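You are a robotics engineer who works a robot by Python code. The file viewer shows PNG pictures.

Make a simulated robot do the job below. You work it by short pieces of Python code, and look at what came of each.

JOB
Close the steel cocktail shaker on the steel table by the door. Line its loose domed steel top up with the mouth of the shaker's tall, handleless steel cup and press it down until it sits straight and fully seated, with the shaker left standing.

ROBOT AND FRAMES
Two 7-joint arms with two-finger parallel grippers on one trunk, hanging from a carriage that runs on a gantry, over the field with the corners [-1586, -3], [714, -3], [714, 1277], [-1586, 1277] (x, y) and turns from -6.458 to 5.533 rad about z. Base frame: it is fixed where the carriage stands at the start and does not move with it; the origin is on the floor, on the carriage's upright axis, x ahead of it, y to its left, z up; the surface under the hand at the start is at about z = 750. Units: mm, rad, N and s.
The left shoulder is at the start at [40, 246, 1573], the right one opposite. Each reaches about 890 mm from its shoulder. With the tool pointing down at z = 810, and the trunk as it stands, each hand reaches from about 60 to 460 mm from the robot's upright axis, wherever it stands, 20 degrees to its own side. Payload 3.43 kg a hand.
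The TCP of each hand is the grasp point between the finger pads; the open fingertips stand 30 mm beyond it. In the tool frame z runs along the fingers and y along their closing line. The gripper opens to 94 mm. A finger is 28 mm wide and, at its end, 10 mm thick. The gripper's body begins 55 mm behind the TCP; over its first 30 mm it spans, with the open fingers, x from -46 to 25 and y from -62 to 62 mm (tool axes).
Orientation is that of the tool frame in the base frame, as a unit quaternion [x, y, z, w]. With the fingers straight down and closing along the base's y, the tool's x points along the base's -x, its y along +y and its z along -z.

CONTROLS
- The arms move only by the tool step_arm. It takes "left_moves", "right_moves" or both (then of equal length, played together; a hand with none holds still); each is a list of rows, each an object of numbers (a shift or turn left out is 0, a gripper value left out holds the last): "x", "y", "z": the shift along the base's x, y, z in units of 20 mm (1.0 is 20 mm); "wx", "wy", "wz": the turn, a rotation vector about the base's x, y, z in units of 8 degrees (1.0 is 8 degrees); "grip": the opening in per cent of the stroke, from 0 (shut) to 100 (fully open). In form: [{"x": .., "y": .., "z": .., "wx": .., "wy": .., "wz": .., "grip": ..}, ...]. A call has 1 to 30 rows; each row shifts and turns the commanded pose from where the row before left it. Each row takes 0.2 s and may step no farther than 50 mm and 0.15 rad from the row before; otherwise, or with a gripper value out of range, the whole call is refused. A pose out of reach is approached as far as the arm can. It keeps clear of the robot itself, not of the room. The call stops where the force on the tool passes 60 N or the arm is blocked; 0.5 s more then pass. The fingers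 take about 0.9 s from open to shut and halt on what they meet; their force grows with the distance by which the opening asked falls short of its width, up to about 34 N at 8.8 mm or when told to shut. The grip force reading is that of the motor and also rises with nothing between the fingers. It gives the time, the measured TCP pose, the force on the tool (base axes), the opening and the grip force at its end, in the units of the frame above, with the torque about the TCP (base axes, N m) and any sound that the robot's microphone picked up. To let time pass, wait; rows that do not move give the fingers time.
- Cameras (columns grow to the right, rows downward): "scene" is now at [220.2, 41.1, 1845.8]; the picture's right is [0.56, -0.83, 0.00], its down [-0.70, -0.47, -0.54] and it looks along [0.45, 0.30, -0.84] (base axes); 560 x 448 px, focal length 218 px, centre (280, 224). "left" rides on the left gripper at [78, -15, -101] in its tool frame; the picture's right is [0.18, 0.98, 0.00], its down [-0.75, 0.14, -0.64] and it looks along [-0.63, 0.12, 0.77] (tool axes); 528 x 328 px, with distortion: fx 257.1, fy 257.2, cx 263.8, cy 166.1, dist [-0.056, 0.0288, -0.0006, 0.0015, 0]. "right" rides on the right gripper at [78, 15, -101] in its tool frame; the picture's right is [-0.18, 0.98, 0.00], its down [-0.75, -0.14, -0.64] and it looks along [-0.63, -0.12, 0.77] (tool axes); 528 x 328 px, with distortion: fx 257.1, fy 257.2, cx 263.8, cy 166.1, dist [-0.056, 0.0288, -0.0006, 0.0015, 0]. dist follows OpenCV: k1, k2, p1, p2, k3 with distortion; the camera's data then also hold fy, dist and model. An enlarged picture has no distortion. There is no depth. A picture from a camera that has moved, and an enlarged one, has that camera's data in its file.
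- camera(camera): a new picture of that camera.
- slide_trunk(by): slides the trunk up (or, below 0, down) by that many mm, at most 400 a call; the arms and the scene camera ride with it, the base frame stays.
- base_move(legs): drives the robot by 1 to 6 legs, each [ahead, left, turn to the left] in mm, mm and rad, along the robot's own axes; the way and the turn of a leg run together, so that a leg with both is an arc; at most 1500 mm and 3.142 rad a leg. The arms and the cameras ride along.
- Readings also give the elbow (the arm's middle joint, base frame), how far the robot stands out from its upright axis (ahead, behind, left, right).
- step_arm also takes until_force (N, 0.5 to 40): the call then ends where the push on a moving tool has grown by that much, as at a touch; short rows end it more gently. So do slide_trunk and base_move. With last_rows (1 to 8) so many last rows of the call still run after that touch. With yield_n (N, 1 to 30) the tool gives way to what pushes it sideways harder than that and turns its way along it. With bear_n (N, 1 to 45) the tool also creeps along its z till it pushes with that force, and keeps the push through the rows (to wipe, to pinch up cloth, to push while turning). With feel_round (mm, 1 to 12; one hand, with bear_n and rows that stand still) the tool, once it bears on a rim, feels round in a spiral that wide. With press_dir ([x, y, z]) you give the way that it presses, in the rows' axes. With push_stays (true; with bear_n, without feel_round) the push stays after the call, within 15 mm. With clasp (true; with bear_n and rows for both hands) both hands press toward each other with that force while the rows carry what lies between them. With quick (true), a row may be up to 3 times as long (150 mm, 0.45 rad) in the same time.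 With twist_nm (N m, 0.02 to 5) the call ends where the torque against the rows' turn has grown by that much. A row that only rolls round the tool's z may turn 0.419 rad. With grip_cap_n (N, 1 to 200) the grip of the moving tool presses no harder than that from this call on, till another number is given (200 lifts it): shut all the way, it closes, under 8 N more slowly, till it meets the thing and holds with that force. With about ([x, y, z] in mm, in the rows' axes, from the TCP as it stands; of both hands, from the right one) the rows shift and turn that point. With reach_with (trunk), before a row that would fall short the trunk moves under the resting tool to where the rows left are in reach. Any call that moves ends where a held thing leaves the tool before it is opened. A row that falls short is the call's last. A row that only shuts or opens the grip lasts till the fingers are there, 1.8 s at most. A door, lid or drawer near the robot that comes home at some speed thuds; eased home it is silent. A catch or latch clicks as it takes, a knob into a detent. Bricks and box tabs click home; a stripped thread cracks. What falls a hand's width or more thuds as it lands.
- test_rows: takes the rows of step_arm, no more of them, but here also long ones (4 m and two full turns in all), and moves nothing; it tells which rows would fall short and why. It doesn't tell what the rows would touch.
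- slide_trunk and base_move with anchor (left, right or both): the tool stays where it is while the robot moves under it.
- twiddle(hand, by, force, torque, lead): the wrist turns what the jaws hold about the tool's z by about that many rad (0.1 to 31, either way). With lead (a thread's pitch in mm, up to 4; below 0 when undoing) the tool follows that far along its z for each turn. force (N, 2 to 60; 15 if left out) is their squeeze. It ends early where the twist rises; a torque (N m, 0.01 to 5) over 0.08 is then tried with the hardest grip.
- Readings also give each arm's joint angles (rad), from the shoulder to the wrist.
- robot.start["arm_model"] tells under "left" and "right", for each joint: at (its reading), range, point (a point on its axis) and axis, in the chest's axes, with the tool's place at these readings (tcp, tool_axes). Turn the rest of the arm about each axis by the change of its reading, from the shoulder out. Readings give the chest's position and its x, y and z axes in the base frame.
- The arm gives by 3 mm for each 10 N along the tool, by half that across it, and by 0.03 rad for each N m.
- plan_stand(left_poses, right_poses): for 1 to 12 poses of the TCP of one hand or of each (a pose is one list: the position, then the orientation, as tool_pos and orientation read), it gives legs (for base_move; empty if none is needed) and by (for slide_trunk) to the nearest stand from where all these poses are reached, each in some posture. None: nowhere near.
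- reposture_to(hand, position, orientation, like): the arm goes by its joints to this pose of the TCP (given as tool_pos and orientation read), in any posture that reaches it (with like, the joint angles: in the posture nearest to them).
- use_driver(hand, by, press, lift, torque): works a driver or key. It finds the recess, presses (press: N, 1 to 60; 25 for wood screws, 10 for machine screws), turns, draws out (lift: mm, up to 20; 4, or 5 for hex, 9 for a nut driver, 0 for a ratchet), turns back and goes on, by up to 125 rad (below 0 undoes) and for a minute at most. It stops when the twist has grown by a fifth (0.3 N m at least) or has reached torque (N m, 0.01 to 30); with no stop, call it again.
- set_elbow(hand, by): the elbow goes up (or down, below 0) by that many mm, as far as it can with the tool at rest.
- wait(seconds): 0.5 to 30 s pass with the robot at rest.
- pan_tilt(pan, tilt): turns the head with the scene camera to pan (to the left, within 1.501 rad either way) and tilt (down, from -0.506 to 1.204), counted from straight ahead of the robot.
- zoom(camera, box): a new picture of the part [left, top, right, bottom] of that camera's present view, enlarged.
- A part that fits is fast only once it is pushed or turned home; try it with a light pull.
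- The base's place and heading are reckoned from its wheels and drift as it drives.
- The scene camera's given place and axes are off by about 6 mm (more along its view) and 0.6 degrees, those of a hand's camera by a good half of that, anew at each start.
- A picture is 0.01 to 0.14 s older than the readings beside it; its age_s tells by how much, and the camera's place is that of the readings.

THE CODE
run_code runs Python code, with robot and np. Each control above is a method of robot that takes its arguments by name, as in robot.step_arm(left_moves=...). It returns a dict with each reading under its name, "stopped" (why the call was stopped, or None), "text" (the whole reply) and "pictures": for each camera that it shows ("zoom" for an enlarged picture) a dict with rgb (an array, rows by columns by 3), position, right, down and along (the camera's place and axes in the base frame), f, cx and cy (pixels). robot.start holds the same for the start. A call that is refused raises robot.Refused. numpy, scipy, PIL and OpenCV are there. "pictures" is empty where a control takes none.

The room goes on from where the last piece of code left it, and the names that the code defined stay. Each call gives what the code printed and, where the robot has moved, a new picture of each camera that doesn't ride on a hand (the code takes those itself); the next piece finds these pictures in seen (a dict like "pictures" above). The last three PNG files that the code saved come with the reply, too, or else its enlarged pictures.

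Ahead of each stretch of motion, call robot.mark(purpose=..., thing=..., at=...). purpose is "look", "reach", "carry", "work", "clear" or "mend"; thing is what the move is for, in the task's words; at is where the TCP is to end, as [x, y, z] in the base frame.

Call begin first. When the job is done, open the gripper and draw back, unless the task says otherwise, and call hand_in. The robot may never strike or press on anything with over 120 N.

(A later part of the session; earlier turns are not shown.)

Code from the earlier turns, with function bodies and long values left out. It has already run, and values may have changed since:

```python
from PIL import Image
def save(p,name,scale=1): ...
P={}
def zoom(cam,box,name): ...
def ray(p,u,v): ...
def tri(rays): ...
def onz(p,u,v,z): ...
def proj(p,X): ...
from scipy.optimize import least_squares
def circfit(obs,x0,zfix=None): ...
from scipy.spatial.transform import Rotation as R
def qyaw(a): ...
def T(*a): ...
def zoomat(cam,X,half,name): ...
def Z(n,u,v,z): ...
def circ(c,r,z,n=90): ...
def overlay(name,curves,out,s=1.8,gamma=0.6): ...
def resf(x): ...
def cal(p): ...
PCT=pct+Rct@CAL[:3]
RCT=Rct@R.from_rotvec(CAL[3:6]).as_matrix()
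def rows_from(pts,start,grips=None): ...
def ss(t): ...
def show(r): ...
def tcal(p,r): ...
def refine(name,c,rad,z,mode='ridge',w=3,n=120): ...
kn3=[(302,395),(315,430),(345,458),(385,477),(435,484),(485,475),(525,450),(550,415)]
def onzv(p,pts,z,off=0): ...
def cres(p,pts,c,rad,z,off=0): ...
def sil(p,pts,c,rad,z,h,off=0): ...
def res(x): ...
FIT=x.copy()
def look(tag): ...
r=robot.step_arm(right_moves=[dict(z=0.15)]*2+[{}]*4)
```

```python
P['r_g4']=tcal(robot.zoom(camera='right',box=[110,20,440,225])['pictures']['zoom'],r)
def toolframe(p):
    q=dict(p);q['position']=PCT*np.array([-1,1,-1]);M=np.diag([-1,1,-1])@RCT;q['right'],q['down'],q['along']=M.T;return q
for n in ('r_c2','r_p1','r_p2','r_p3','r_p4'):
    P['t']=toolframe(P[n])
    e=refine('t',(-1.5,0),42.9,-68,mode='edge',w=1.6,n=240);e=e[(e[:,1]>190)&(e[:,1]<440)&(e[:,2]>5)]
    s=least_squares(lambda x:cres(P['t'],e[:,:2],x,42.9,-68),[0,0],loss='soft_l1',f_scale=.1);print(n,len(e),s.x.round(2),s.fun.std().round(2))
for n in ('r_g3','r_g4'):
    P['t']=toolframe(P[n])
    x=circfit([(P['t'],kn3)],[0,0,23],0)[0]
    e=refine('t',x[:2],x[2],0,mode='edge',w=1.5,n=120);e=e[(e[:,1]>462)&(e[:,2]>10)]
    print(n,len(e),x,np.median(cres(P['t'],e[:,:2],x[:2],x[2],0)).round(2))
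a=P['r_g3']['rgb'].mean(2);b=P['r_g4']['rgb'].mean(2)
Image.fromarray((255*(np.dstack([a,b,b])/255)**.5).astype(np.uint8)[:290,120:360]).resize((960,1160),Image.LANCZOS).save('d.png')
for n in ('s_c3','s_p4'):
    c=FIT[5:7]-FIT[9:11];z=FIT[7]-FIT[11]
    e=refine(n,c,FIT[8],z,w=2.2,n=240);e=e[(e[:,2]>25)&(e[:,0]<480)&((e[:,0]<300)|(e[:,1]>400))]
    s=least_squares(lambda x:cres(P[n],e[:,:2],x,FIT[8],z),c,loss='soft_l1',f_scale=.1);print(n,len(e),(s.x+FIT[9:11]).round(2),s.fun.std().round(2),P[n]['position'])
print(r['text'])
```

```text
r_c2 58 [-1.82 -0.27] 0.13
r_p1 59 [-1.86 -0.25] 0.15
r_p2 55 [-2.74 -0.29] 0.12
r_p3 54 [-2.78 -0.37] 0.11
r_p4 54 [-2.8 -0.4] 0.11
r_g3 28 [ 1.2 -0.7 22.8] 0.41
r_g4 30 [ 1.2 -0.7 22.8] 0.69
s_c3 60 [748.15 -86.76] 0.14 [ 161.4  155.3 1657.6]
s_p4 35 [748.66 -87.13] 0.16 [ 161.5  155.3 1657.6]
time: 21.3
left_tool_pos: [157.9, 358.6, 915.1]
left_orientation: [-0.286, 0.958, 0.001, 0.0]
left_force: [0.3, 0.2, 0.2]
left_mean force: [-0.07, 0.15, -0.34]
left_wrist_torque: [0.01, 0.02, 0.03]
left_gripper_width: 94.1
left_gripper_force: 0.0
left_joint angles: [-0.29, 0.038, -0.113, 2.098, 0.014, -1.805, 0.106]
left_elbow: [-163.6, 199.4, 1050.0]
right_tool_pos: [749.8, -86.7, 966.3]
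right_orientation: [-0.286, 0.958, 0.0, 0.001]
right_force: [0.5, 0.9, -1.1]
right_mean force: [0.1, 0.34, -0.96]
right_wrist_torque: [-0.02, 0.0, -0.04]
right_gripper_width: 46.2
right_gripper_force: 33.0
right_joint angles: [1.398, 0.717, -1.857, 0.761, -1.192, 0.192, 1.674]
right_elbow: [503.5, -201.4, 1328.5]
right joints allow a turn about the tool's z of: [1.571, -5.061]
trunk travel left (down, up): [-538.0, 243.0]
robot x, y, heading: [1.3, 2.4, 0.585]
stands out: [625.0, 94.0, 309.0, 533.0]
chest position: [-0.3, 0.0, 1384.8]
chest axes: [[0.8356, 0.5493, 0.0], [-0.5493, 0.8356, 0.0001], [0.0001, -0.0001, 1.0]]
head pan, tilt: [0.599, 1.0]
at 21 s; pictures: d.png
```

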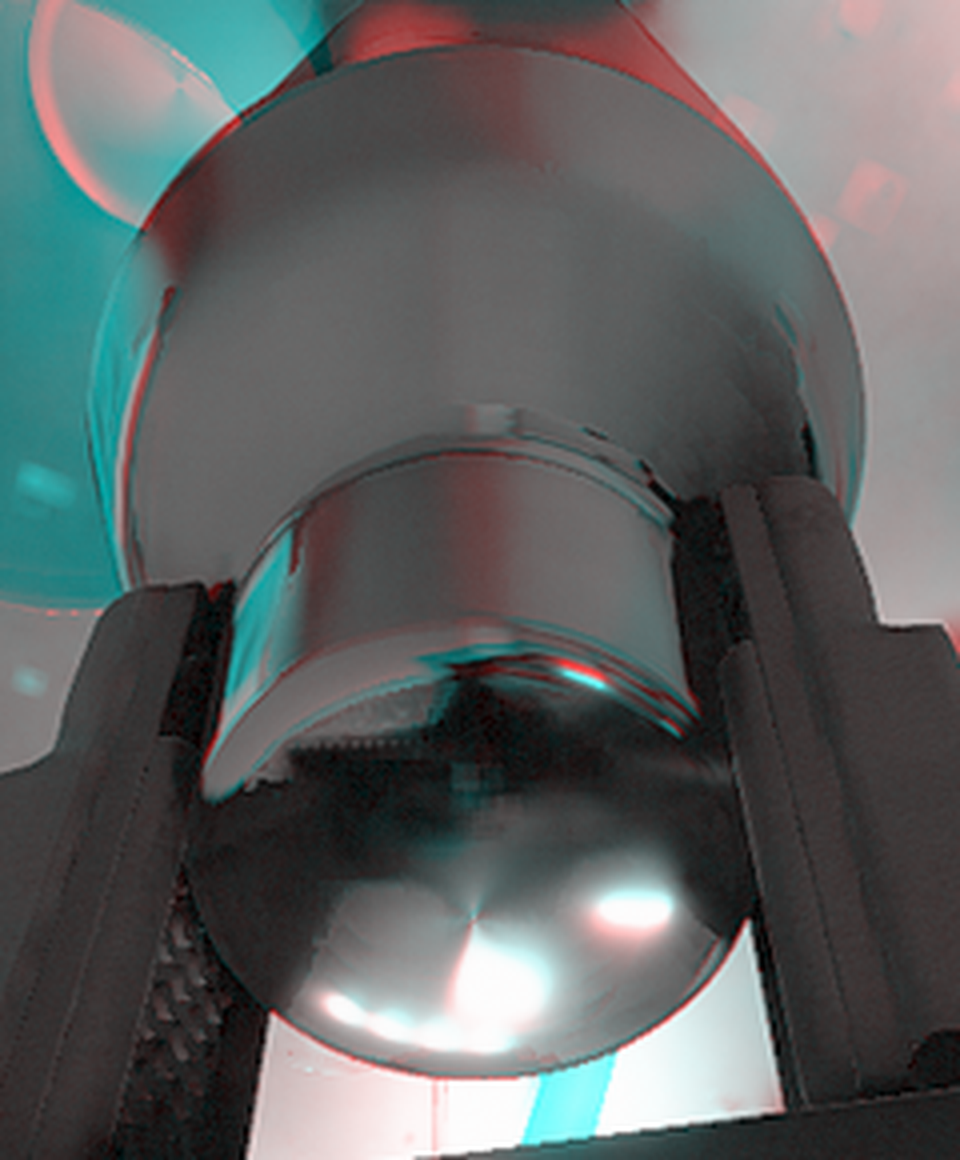

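```python
AM=robot.start['arm_model']['right']
def fkj(q,r):
    Rm=np.eye(3);t=np.zeros(3);ax=[];pt=[]
    for i in range(7):
        a=Rm@np.array(AM['axis'][i]);p_=Rm@np.array(AM['point'][i])+t;ax.append(a);pt.append(p_)
        Q=R.from_rotvec(a*(q[i]-AM['at'][i])).as_matrix();Rm=Q@Rm;t=Q@(t-p_)+p_
    tcp=Rm@np.array(AM['tcp'])+t;C=np.array(r['chest axes']).T
    J=np.array([np.r_[C@np.cross(a,(tcp-p_)/1000),C@a] for a,p_ in zip(ax,pt)]).T
    return C@tcp+r['chest position'],J
q1=np.array([1.398,0.707,-1.874,0.754,-1.18,0.204,1.681]);q2=np.array([1.389,0.687,-1.874,0.7095,-1.183,0.229,1.663])
tcp,J=fkj(q1,r);print(tcp,fkj(q2,r)[0],(J@(q2-q1)).round(4))
rot=(R.from_quat([-0.284,0.959,0.0055,-0.0005])*R.from_quat([-0.286,0.958,0.001,0.001]).inv()).as_rotvec();print(rot)
W=np.array([-6,-0.5,40,-0.02,0.49,-0.01]);D=np.r_[0.0044,0.002,0.0168,rot]
print('tau',(J.T@W).round(2))
def Cm(k): return J@np.diag(np.exp([k[0],k[0],k[1],k[1],k[2],k[2],k[2]]))@J.T
def rs(k):
    C=Cm(k);return np.r_[(C@W-D)/np.array([1e-3]*3+[3e-3]*3),(np.trace(C[3:,3:])/3-0.03)/0.01]
s=least_squares(rs,np.log([1e-3,2e-3,.02]));C=Cm(s.x);print(1/np.exp(s.x),s.fun.round(1));print((C*1000).round(2))
print('deflection for 40 N',(C@np.array([0,0,40,0,0,0])*1000).round(1))
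```

```text
[749.70304394 -85.10074649 963.14507243] [750.94456258 -84.03987477 960.87081487] [ 0.0013  0.001  -0.0023  0.0076  0.0104 -0.0032]
[ 0.00776631  0.00545422 -0.00439218]
tau [ 1.895e+01  1.090e+00  6.270e+00 -1.500e+00 -1.660e+00  9.500e-01
  1.000e-02]
[6.26853765e+02 3.68199239e+11 6.07979728e+01] [-1.   1.6 -0.4  1.2 -0.1 -1.  -1.2]
[[ 1.15  0.26  0.32  0.83 -4.29  0.46]
 [ 0.26  1.54  0.16  3.93 -0.77  1.56]
 [ 0.32  0.16  0.47  0.47 -0.74 -0.06]
 [ 0.83  3.93  0.47 16.68 -0.38  2.3 ]
 [-4.29 -0.77 -0.74 -0.38 17.19 -2.37]
 [ 0.46  1.56 -0.06  2.3  -2.37 18.67]]
deflection for 40 N [ 12.6   6.4  18.7  18.9 -29.5  -2.4]
at 21 s; pictures: none, as the robot has not moved
```

```python
def row(d,w=(0,0,0),**k):
    u=np.radians(8)
    return dict(x=float(d[0]/20),y=float(d[1]/20),z=float(d[2]/20),wx=float(w[0]/u),wy=float(w[1]/u),wz=float(w[2]/u),**k)
yh=np.array([-0.549,0.836,0])
robot.mark(purpose='mend',thing="shaker's domed steel top",at=[749,-86,981])
r=robot.step_arm(right_moves=[row(np.array([0.4,1.0,15])/3,-0.018*yh/3)]*3,about=[0,0,-73]);show(r)
look('h2')
x=FIT
cs=[circ((748.9,-86.9),x[3],x[7]+19.2),circ((748.9,-86.9),x[12],x[7]+19.2-x[13]),circ((748.7,-87.1),x[8],x[7])]
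overlay('s_h2',[c-x[9:12] for c in cs],'o3.png')
```

```text
{'stopped': None, 'time': 22.5, 'right_tool_pos': [749.7, -86.7, 980.8], 'right_orientation': [-0.287, 0.958, 0.002, 0.007], 'right_force': [0.7, -0.8, -1.2], 'right_wrist_torque': [-0.02, 0.02, -0.03], 'right_gripper_width': 46.2, 'right_gripper_force': 32.7, 'right_joint angles': [1.424, 0.756, -1.836, 0.831, -1.21, 0.159, 1.691], 'right_elbow': [504.7, -215.0, 1338.5], "right joints allow a turn about the tool's z of": [1.571, -5.061]}
at 23 s; pictures: scene, o2.png, s_h2.png, o3.png
```

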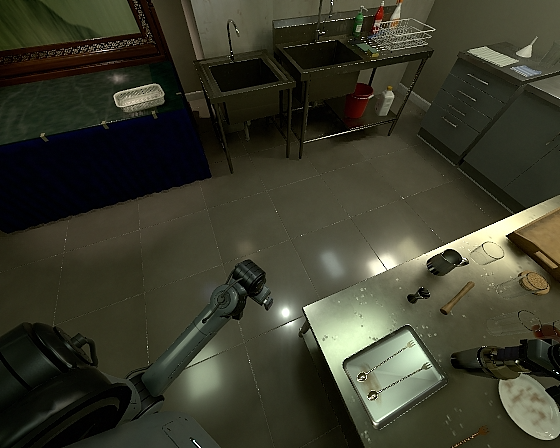

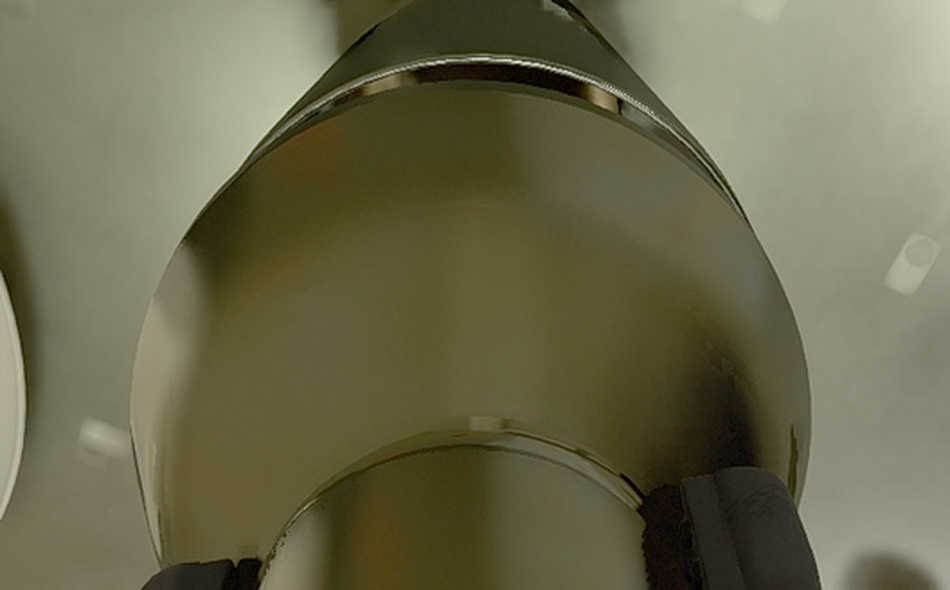

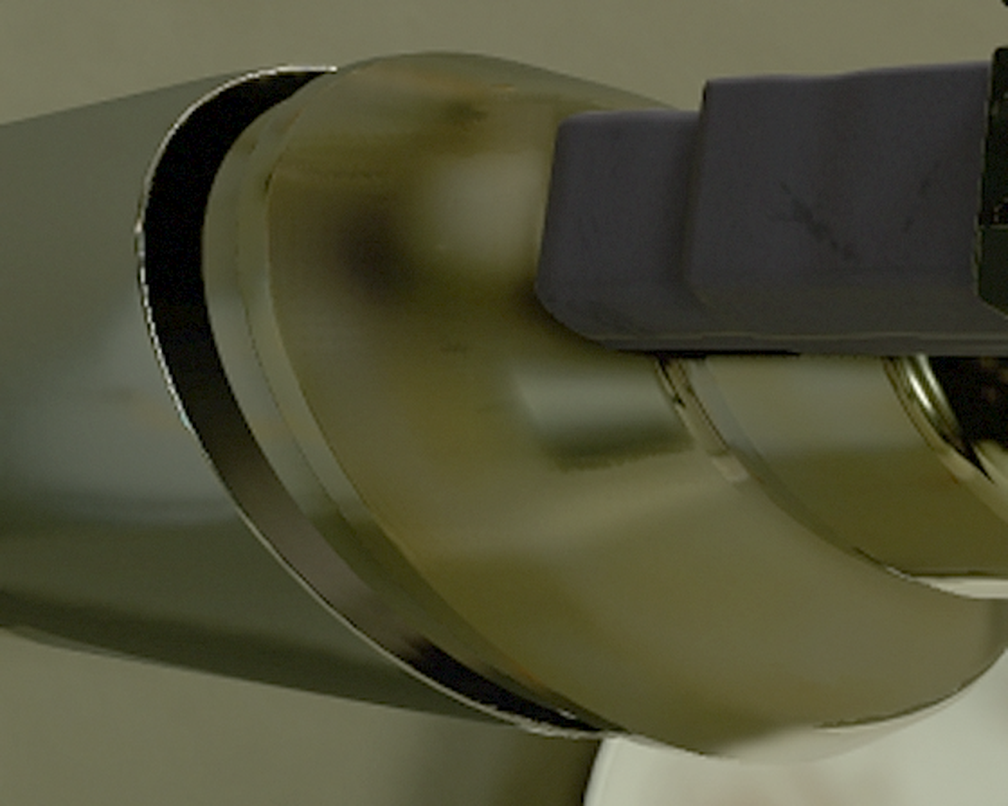

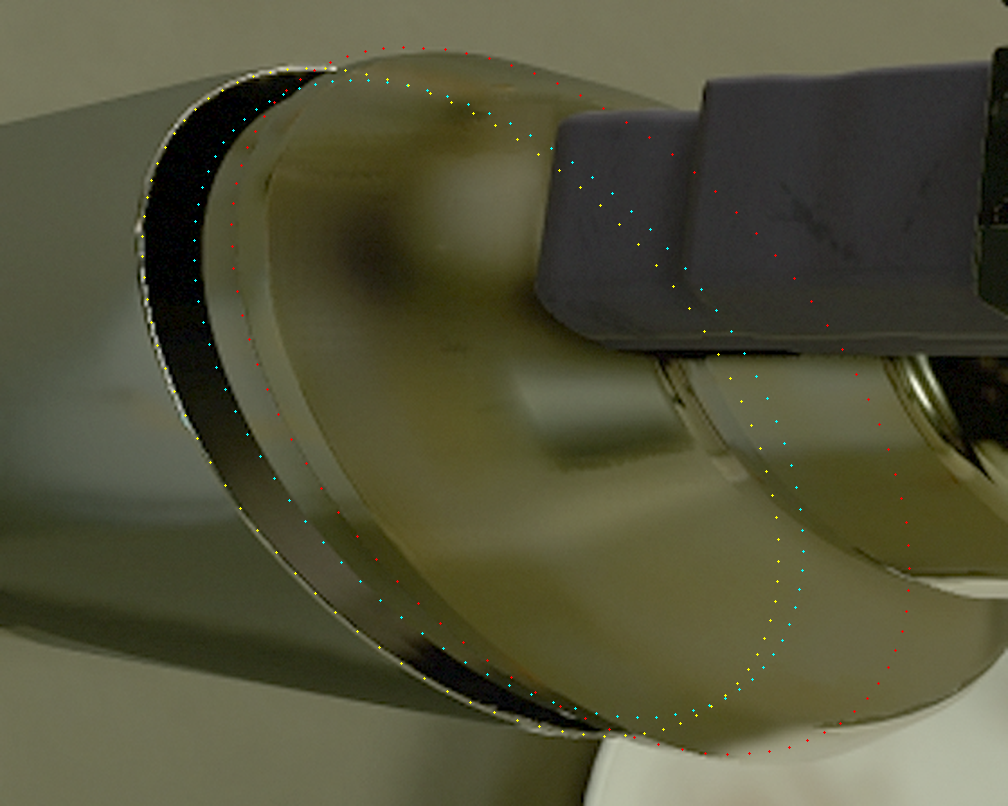

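```python
robot.mark(purpose='work',thing="shaker's domed steel top",at=[749,-86,962])
r=robot.step_arm(right_moves=[row([-0.1,0,-d]) for d in (4,6,5,3.5)]+[{}]*2);show(r)
look('q0')
```

```text
{'stopped': None, 'time': 23.8, 'right_tool_pos': [748.1, -86.2, 962.9], 'right_orientation': [-0.286, 0.958, 0.003, 0.01], 'right_force': [-0.4, -0.2, 0.8], 'right_mean force': [0.67, -0.32, -0.02], 'right_wrist_torque': [0.06, -0.07, 0.05], 'right_gripper_width': 46.2, 'right_gripper_force': 33.5, 'right_joint angles': [1.386, 0.742, -1.833, 0.806, -1.173, 0.159, 1.688], 'right_elbow': [501.9, -212.1, 1327.0], "right joints allow a turn about the tool's z of": [1.571, -5.061]}
at 24 s; pictures: scene, o2.png, s_q0.png
```

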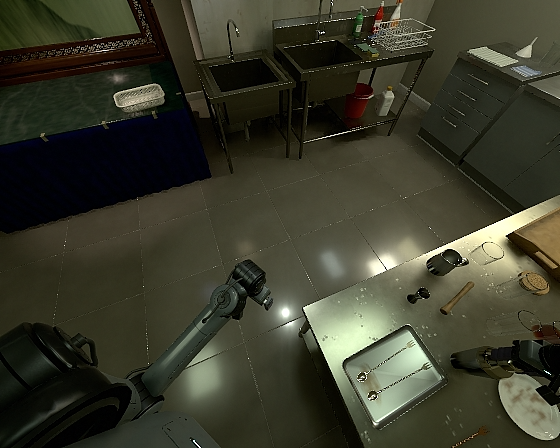

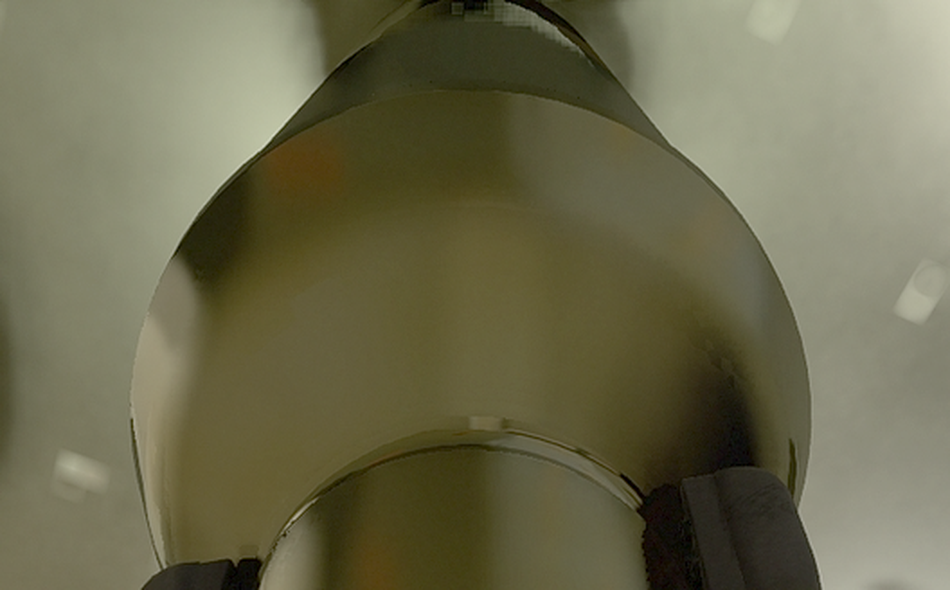

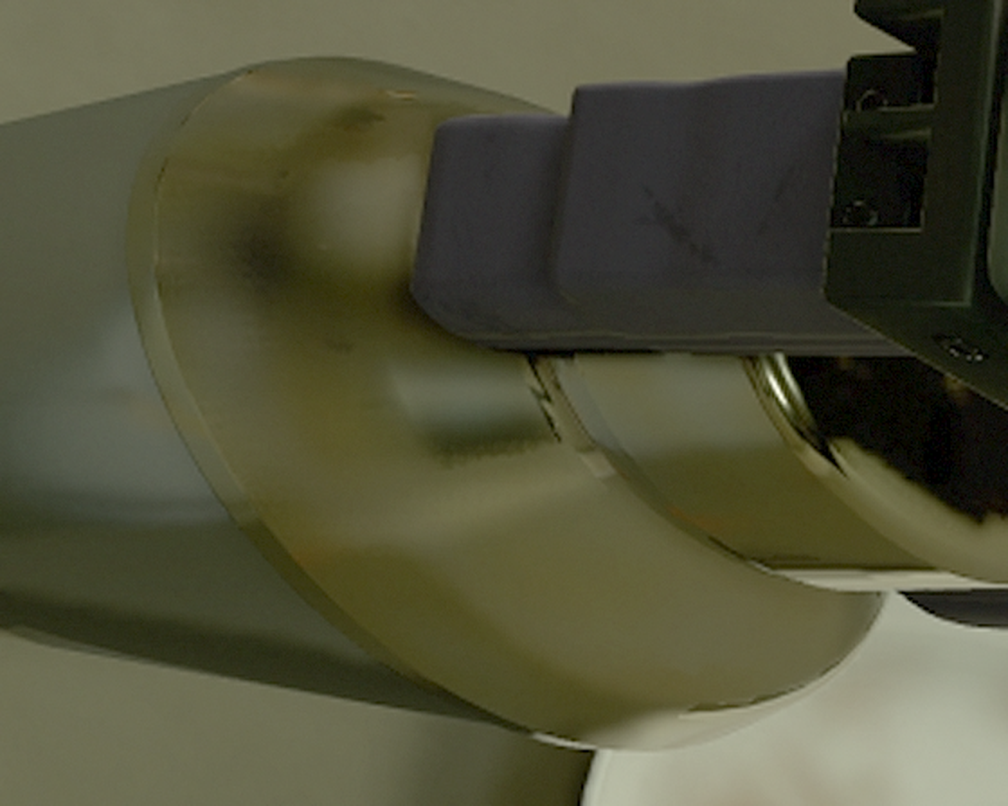

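```python
robot.mark(purpose='work',thing="shaker's domed steel top",at=[749,-86,961])
CMD=np.zeros(6)
def push(d,w,n=3,pre=[]):
    global r,CMD
    d=np.array(d,float);w=np.array(w,float);CMD+=np.r_[d,w]
    r=robot.step_arm(right_moves=pre+[row(d/n,w/n)]*n+[{}]*2);show(r)
CMD+=[0.3,-0.4,-1.5,0,0,0]
push([-5,-2.3,-9],[-0.008,0.012,0],pre=[row([0.3,-0.4,-1.5])])
look('q1')
```

```text
{'stopped': None, 'time': 25.1, 'right_tool_pos': [748.3, -86.1, 962.5], 'right_orientation': [-0.285, 0.958, 0.004, 0.011], 'right_force': [0.6, 2.2, 20.6], 'right_mean force': [0.15, 2.16, 20.32], 'right_wrist_torque': [0.19, -0.23, 0.05], 'right_gripper_width': 46.2, 'right_gripper_force': 32.8, 'right_joint angles': [1.381, 0.75, -1.824, 0.819, -1.173, 0.155, 1.691], 'right_elbow': [502.5, -213.3, 1325.7], "right joints allow a turn about the tool's z of": [1.571, -5.061]}
at 25 s; pictures: scene, o2.png, s_q1.png
```

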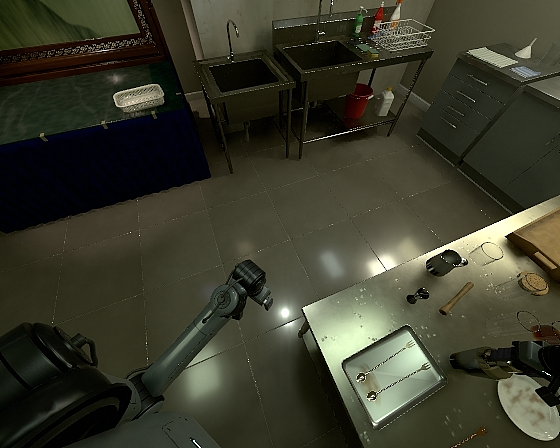

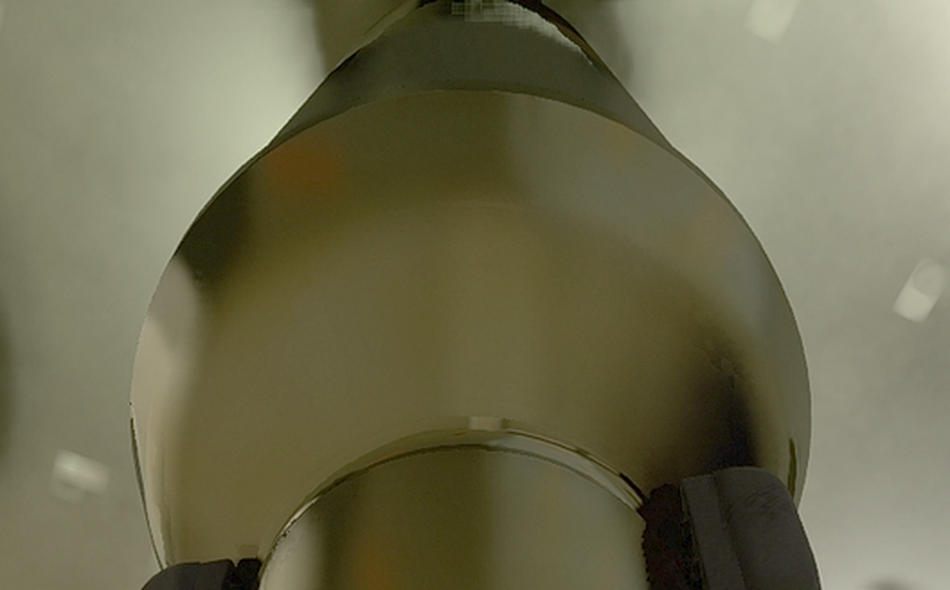

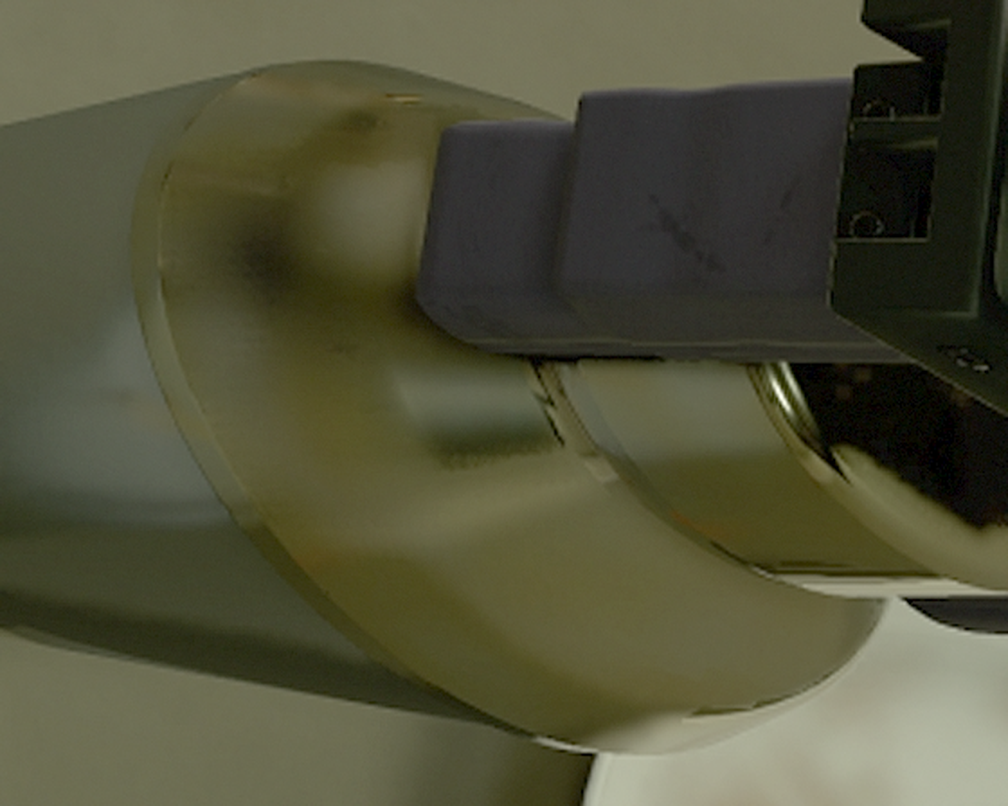

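```python
push([-5.6,0.3,-14],[0.002,0.010,0],n=5)
print(r['text'][-300:])
look('q2')
```

```text
{'stopped': None, 'time': 26.6, 'right_tool_pos': [748.4, -85.9, 962.2], 'right_orientation': [-0.284, 0.959, 0.003, 0.007], 'right_force': [-0.6, 0.3, 49.3], 'right_mean force': [-0.76, -0.09, 49.07], 'right_wrist_torque': [-0.08, -0.03, 0.06], 'right_gripper_width': 46.3, 'right_gripper_force': 33.7, 'right_joint angles': [1.375, 0.747, -1.817, 0.817, -1.178, 0.154, 1.695], 'right_elbow': [499.9, -215.8, 1327.3], "right joints allow a turn about the tool's z of": [1.571, -5.061]}

 of: [1.571, -5.061]
trunk travel left (down, up): [-538.0, 243.0]
robot x, y, heading: [1.3, 2.4, 0.585]
stands out: [623.0, 94.0, 306.0, 532.0]
chest position: [3.6, -0.3, 1386.0]
chest axes: [[0.8356, 0.5493, 0.0031], [-0.5493, 0.8356, -0.0026], [-0.004, 0.0005, 1.0]]
head pan, tilt: [0.599, 1.0]
at 27 s; pictures: scene, o2.png, s_q2.png
```

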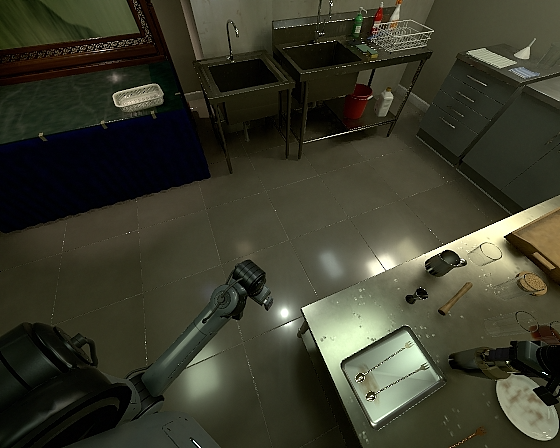

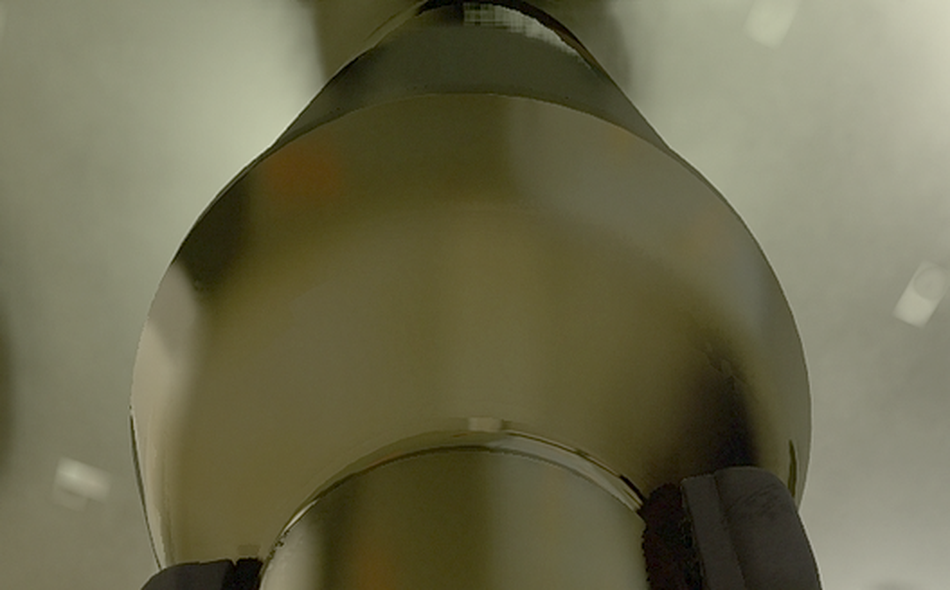

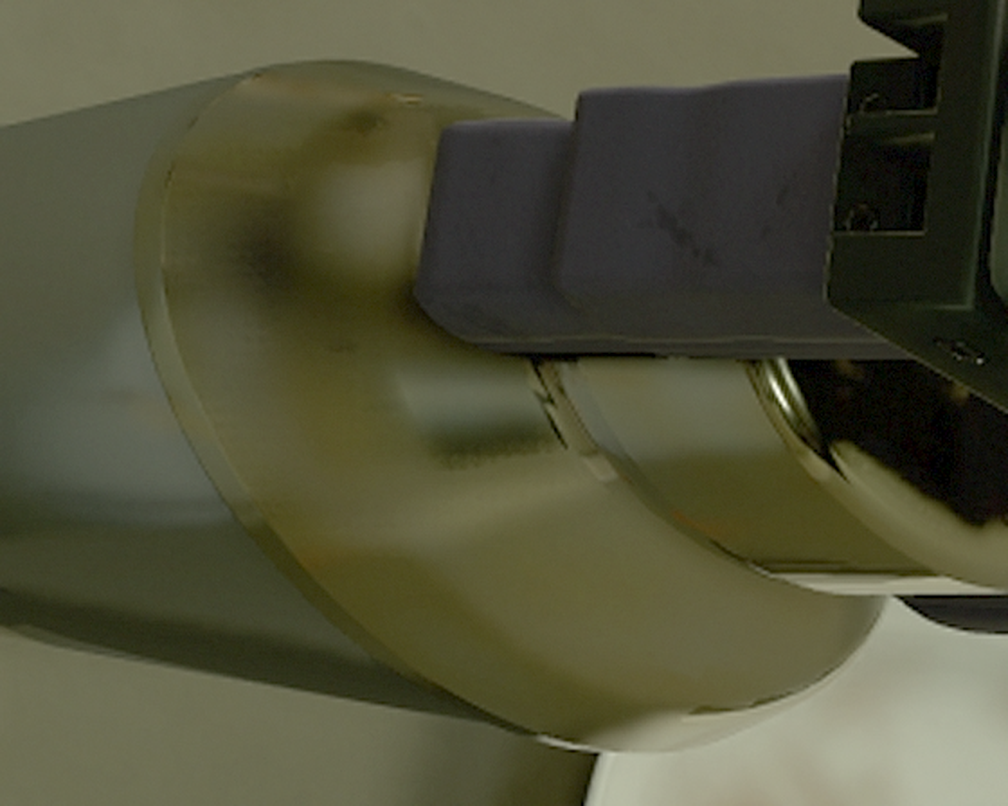

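```python
robot.mark(purpose='work',thing="shaker's domed steel top",at=[748.5,-86,965])
d=-CMD[:3];w=-CMD[3:]
r=robot.step_arm(right_moves=[row(d*k,w*k) for k in (.2,.25,.25,.2,.1)]+[row([0,0.3,1.25])]*2+[{}]*4);show(r)
zoomat('scene',[749,-85,840],34,'s_all4');overlay('s_all4',[circ(FIT[5:7],FIT[3],FIT[7])-FIT[9:12]],'s_all4.png')
look('q3')
```

```text
{'stopped': None, 'time': 28.9, 'right_tool_pos': [748.9, -85.8, 965.0], 'right_orientation': [-0.284, 0.959, 0.003, 0.007], 'right_force': [0.1, -1.2, -1.5], 'right_mean force': [0.09, -0.09, -1.25], 'right_wrist_torque': [0.0, -0.02, 0.02], 'right_gripper_width': 46.3, 'right_gripper_force': 33.2, 'right_joint angles': [1.384, 0.735, -1.817, 0.787, -1.19, 0.157, 1.677], 'right_elbow': [503.1, -206.0, 1326.6], "right joints allow a turn about the tool's z of": [1.571, -5.061]}
at 29 s; pictures: scene, s_all4.png, o2.png, s_q3.png
```

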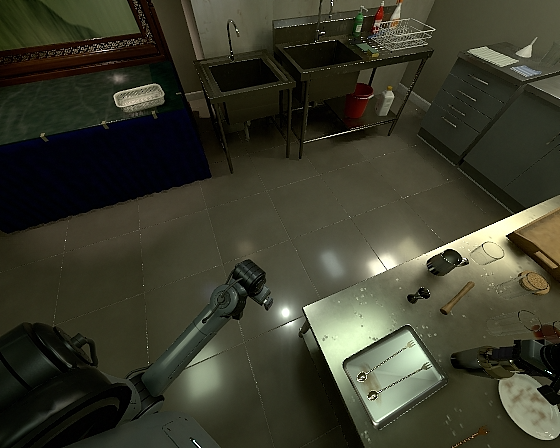

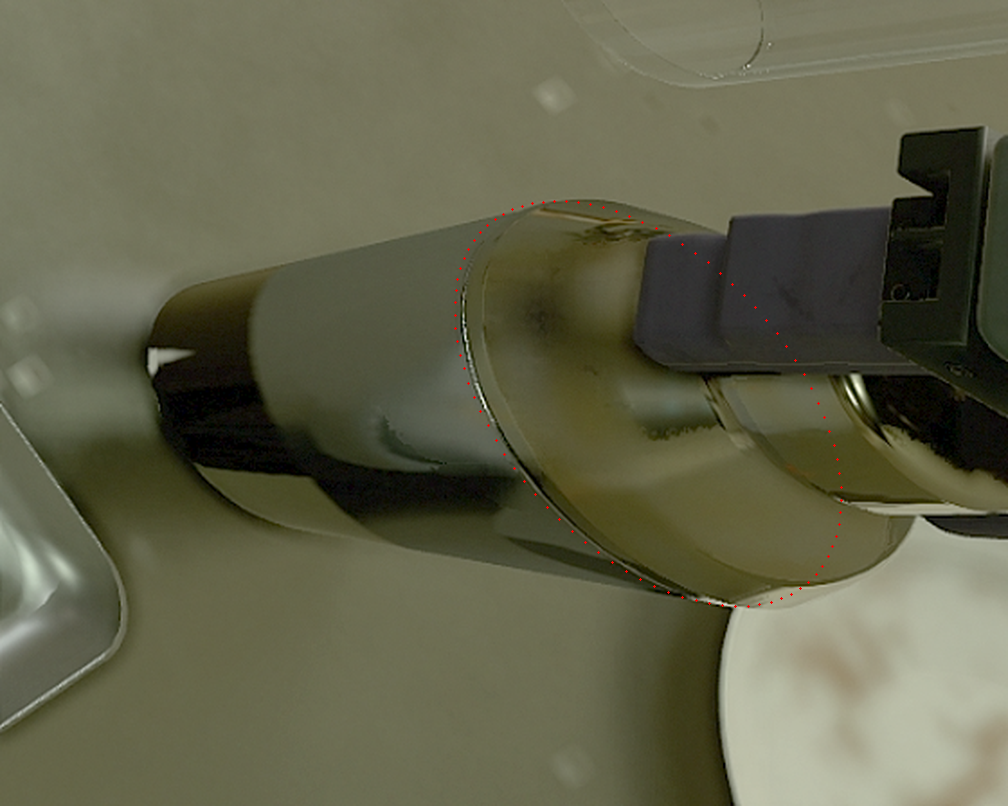

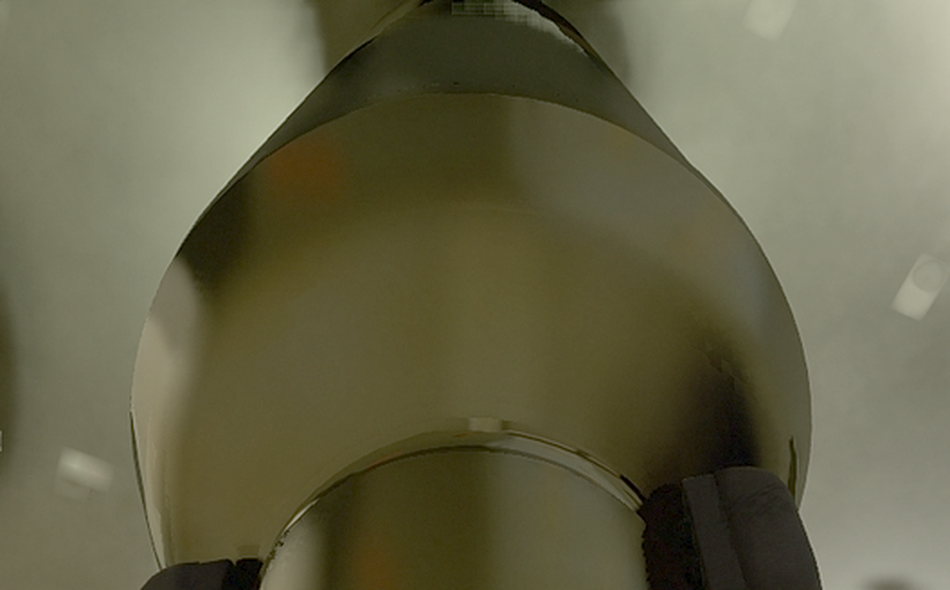

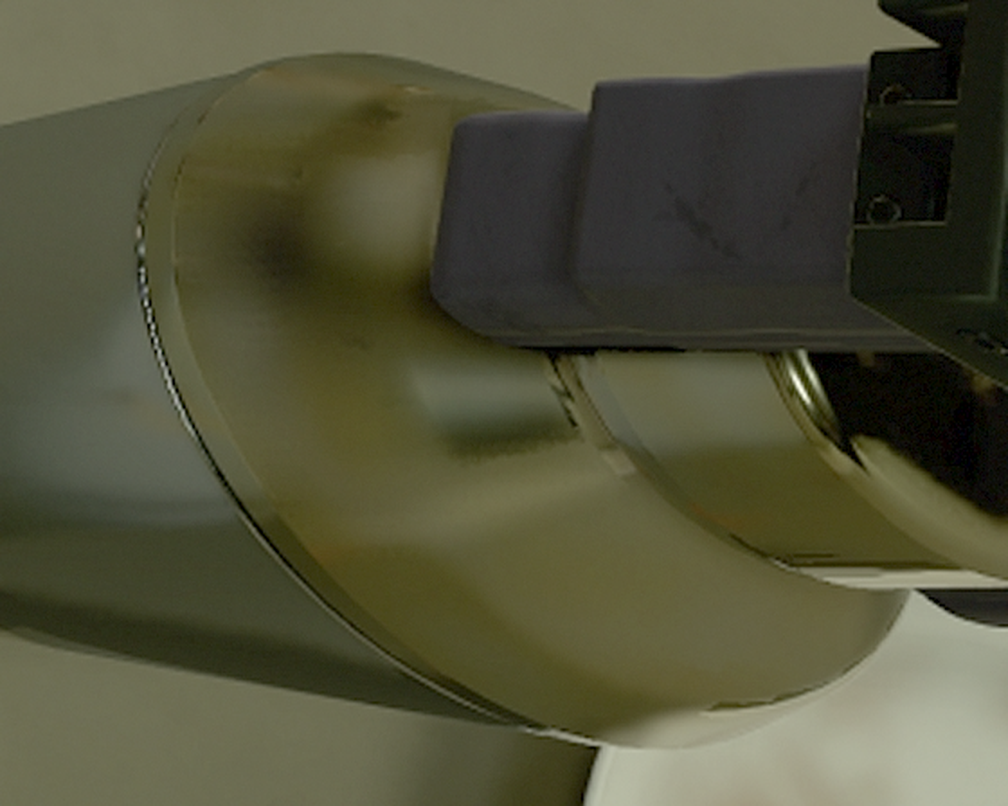

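```python
robot.mark(purpose='mend',thing="shaker's domed steel top",at=[749,-86,1005])
r=robot.step_arm(right_moves=[row([0,0,d]) for d in (6,14,14,6)]+[{}]*4);show(r)
W0=r['right_mean force'][2]
look('h3')
dz=r['right_tool_pos'][2]-962.2
cs=[circ((748.9,-86.9),x[3],x[7]+dz),circ((748.9,-86.9),x[12],x[7]+dz-x[13]),circ((748.7,-87.1),x[8],x[7])]
overlay('s_h3',[c-x[9:12] for c in cs],'s_h3.png')
```

```text
{'stopped': None, 'time': 30.6, 'right_tool_pos': [748.9, -86.0, 1003.4], 'right_orientation': [-0.284, 0.959, 0.003, 0.007], 'right_force': [-0.7, -0.2, -2.1], 'right_mean force': [-0.23, 0.21, -0.99], 'right_wrist_torque': [-0.04, -0.02, -0.01], 'right_gripper_width': 46.3, 'right_gripper_force': 33.6, 'right_joint angles': [1.48, 0.782, -1.848, 0.885, -1.244, 0.162, 1.714], 'right_elbow': [507.3, -221.7, 1348.2], "right joints allow a turn about the tool's z of": [1.396, -5.061]}
at 31 s; pictures: scene, o2.png, s_h3.png
```

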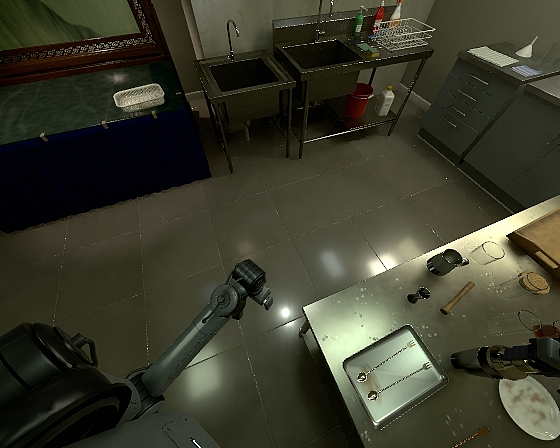

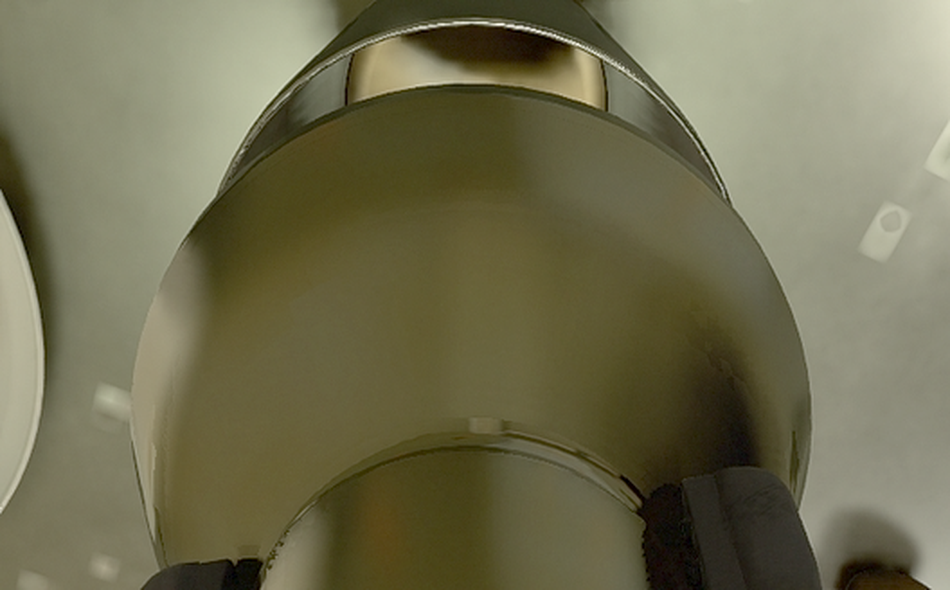

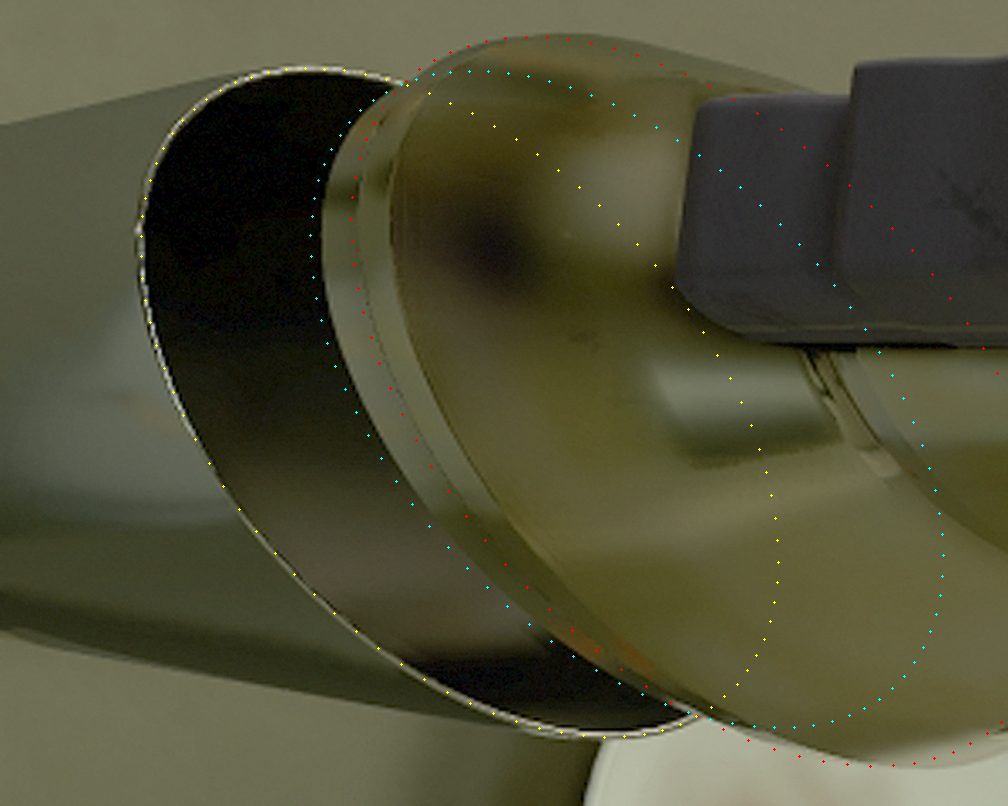

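```python
robot.mark(purpose='work',thing="shaker's domed steel top",at=[749,-86,962])
r=robot.step_arm(right_moves=[row([0.06,-0.08,-d]) for d in (5,11,11,8,4.5,2.3)]);show(r)
look('u0')
```

```text
{'stopped': None, 'time': 32.1, 'right_tool_pos': [750.3, -86.3, 962.3], 'right_orientation': [-0.284, 0.959, 0.003, 0.007], 'right_force': [-0.3, 0.0, -0.7], 'right_wrist_torque': [0.0, 0.0, -0.01], 'right_gripper_width': 46.3, 'right_gripper_force': 33.5, 'right_joint angles': [1.395, 0.726, -1.854, 0.778, -1.175, 0.183, 1.686], 'right_elbow': [505.4, -205.5, 1328.7], "right joints allow a turn about the tool's z of": [1.571, -5.061]}
at 32 s; pictures: scene, o2.png, s_u0.png
```

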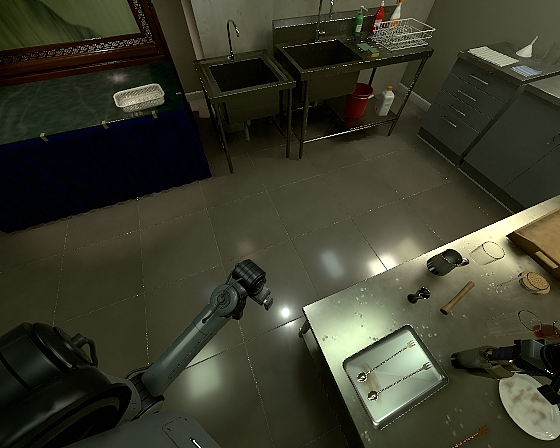

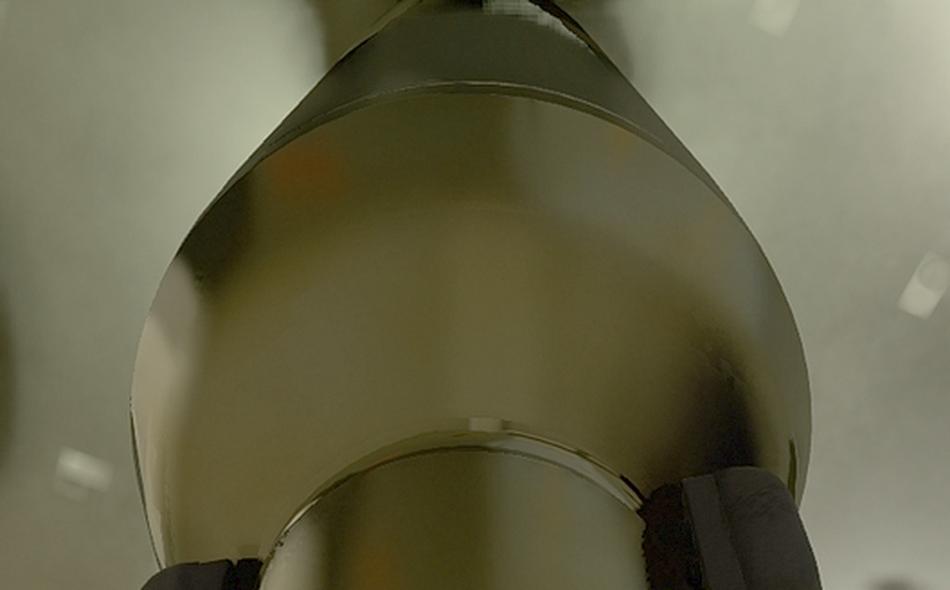

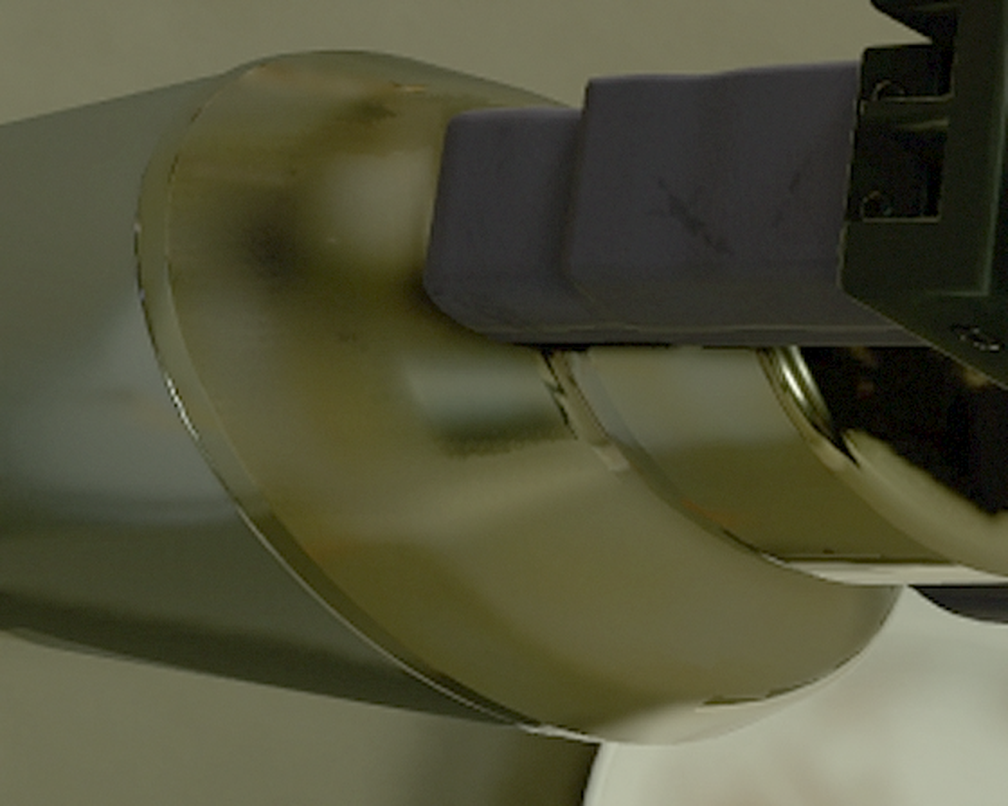

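```python
robot.mark(purpose='work',thing="shaker's domed steel top",at=[749,-86.5,961.5])
CMD=np.zeros(6)
push([-4.8,-1.1,-11],[-0.003,0.010,0],n=4,pre=[row([-1.2,-0.5,0])])
look('u1')
```

```text
{'stopped': None, 'time': 33.7, 'right_tool_pos': [747.9, -87.6, 963.1], 'right_orientation': [-0.286, 0.958, 0.004, 0.008], 'right_force': [1.3, -0.3, 19.6], 'right_mean force': [1.93, 0.67, 19.16], 'right_wrist_torque': [-0.05, 0.01, -0.04], 'right_gripper_width': 46.3, 'right_gripper_force': 33.7, 'right_joint angles': [1.389, 0.745, -1.84, 0.815, -1.171, 0.166, 1.696], 'right_elbow': [503.1, -213.4, 1330.5], "right joints allow a turn about the tool's z of": [1.571, -5.061]}
at 34 s; pictures: scene, o2.png, s_u1.png
```

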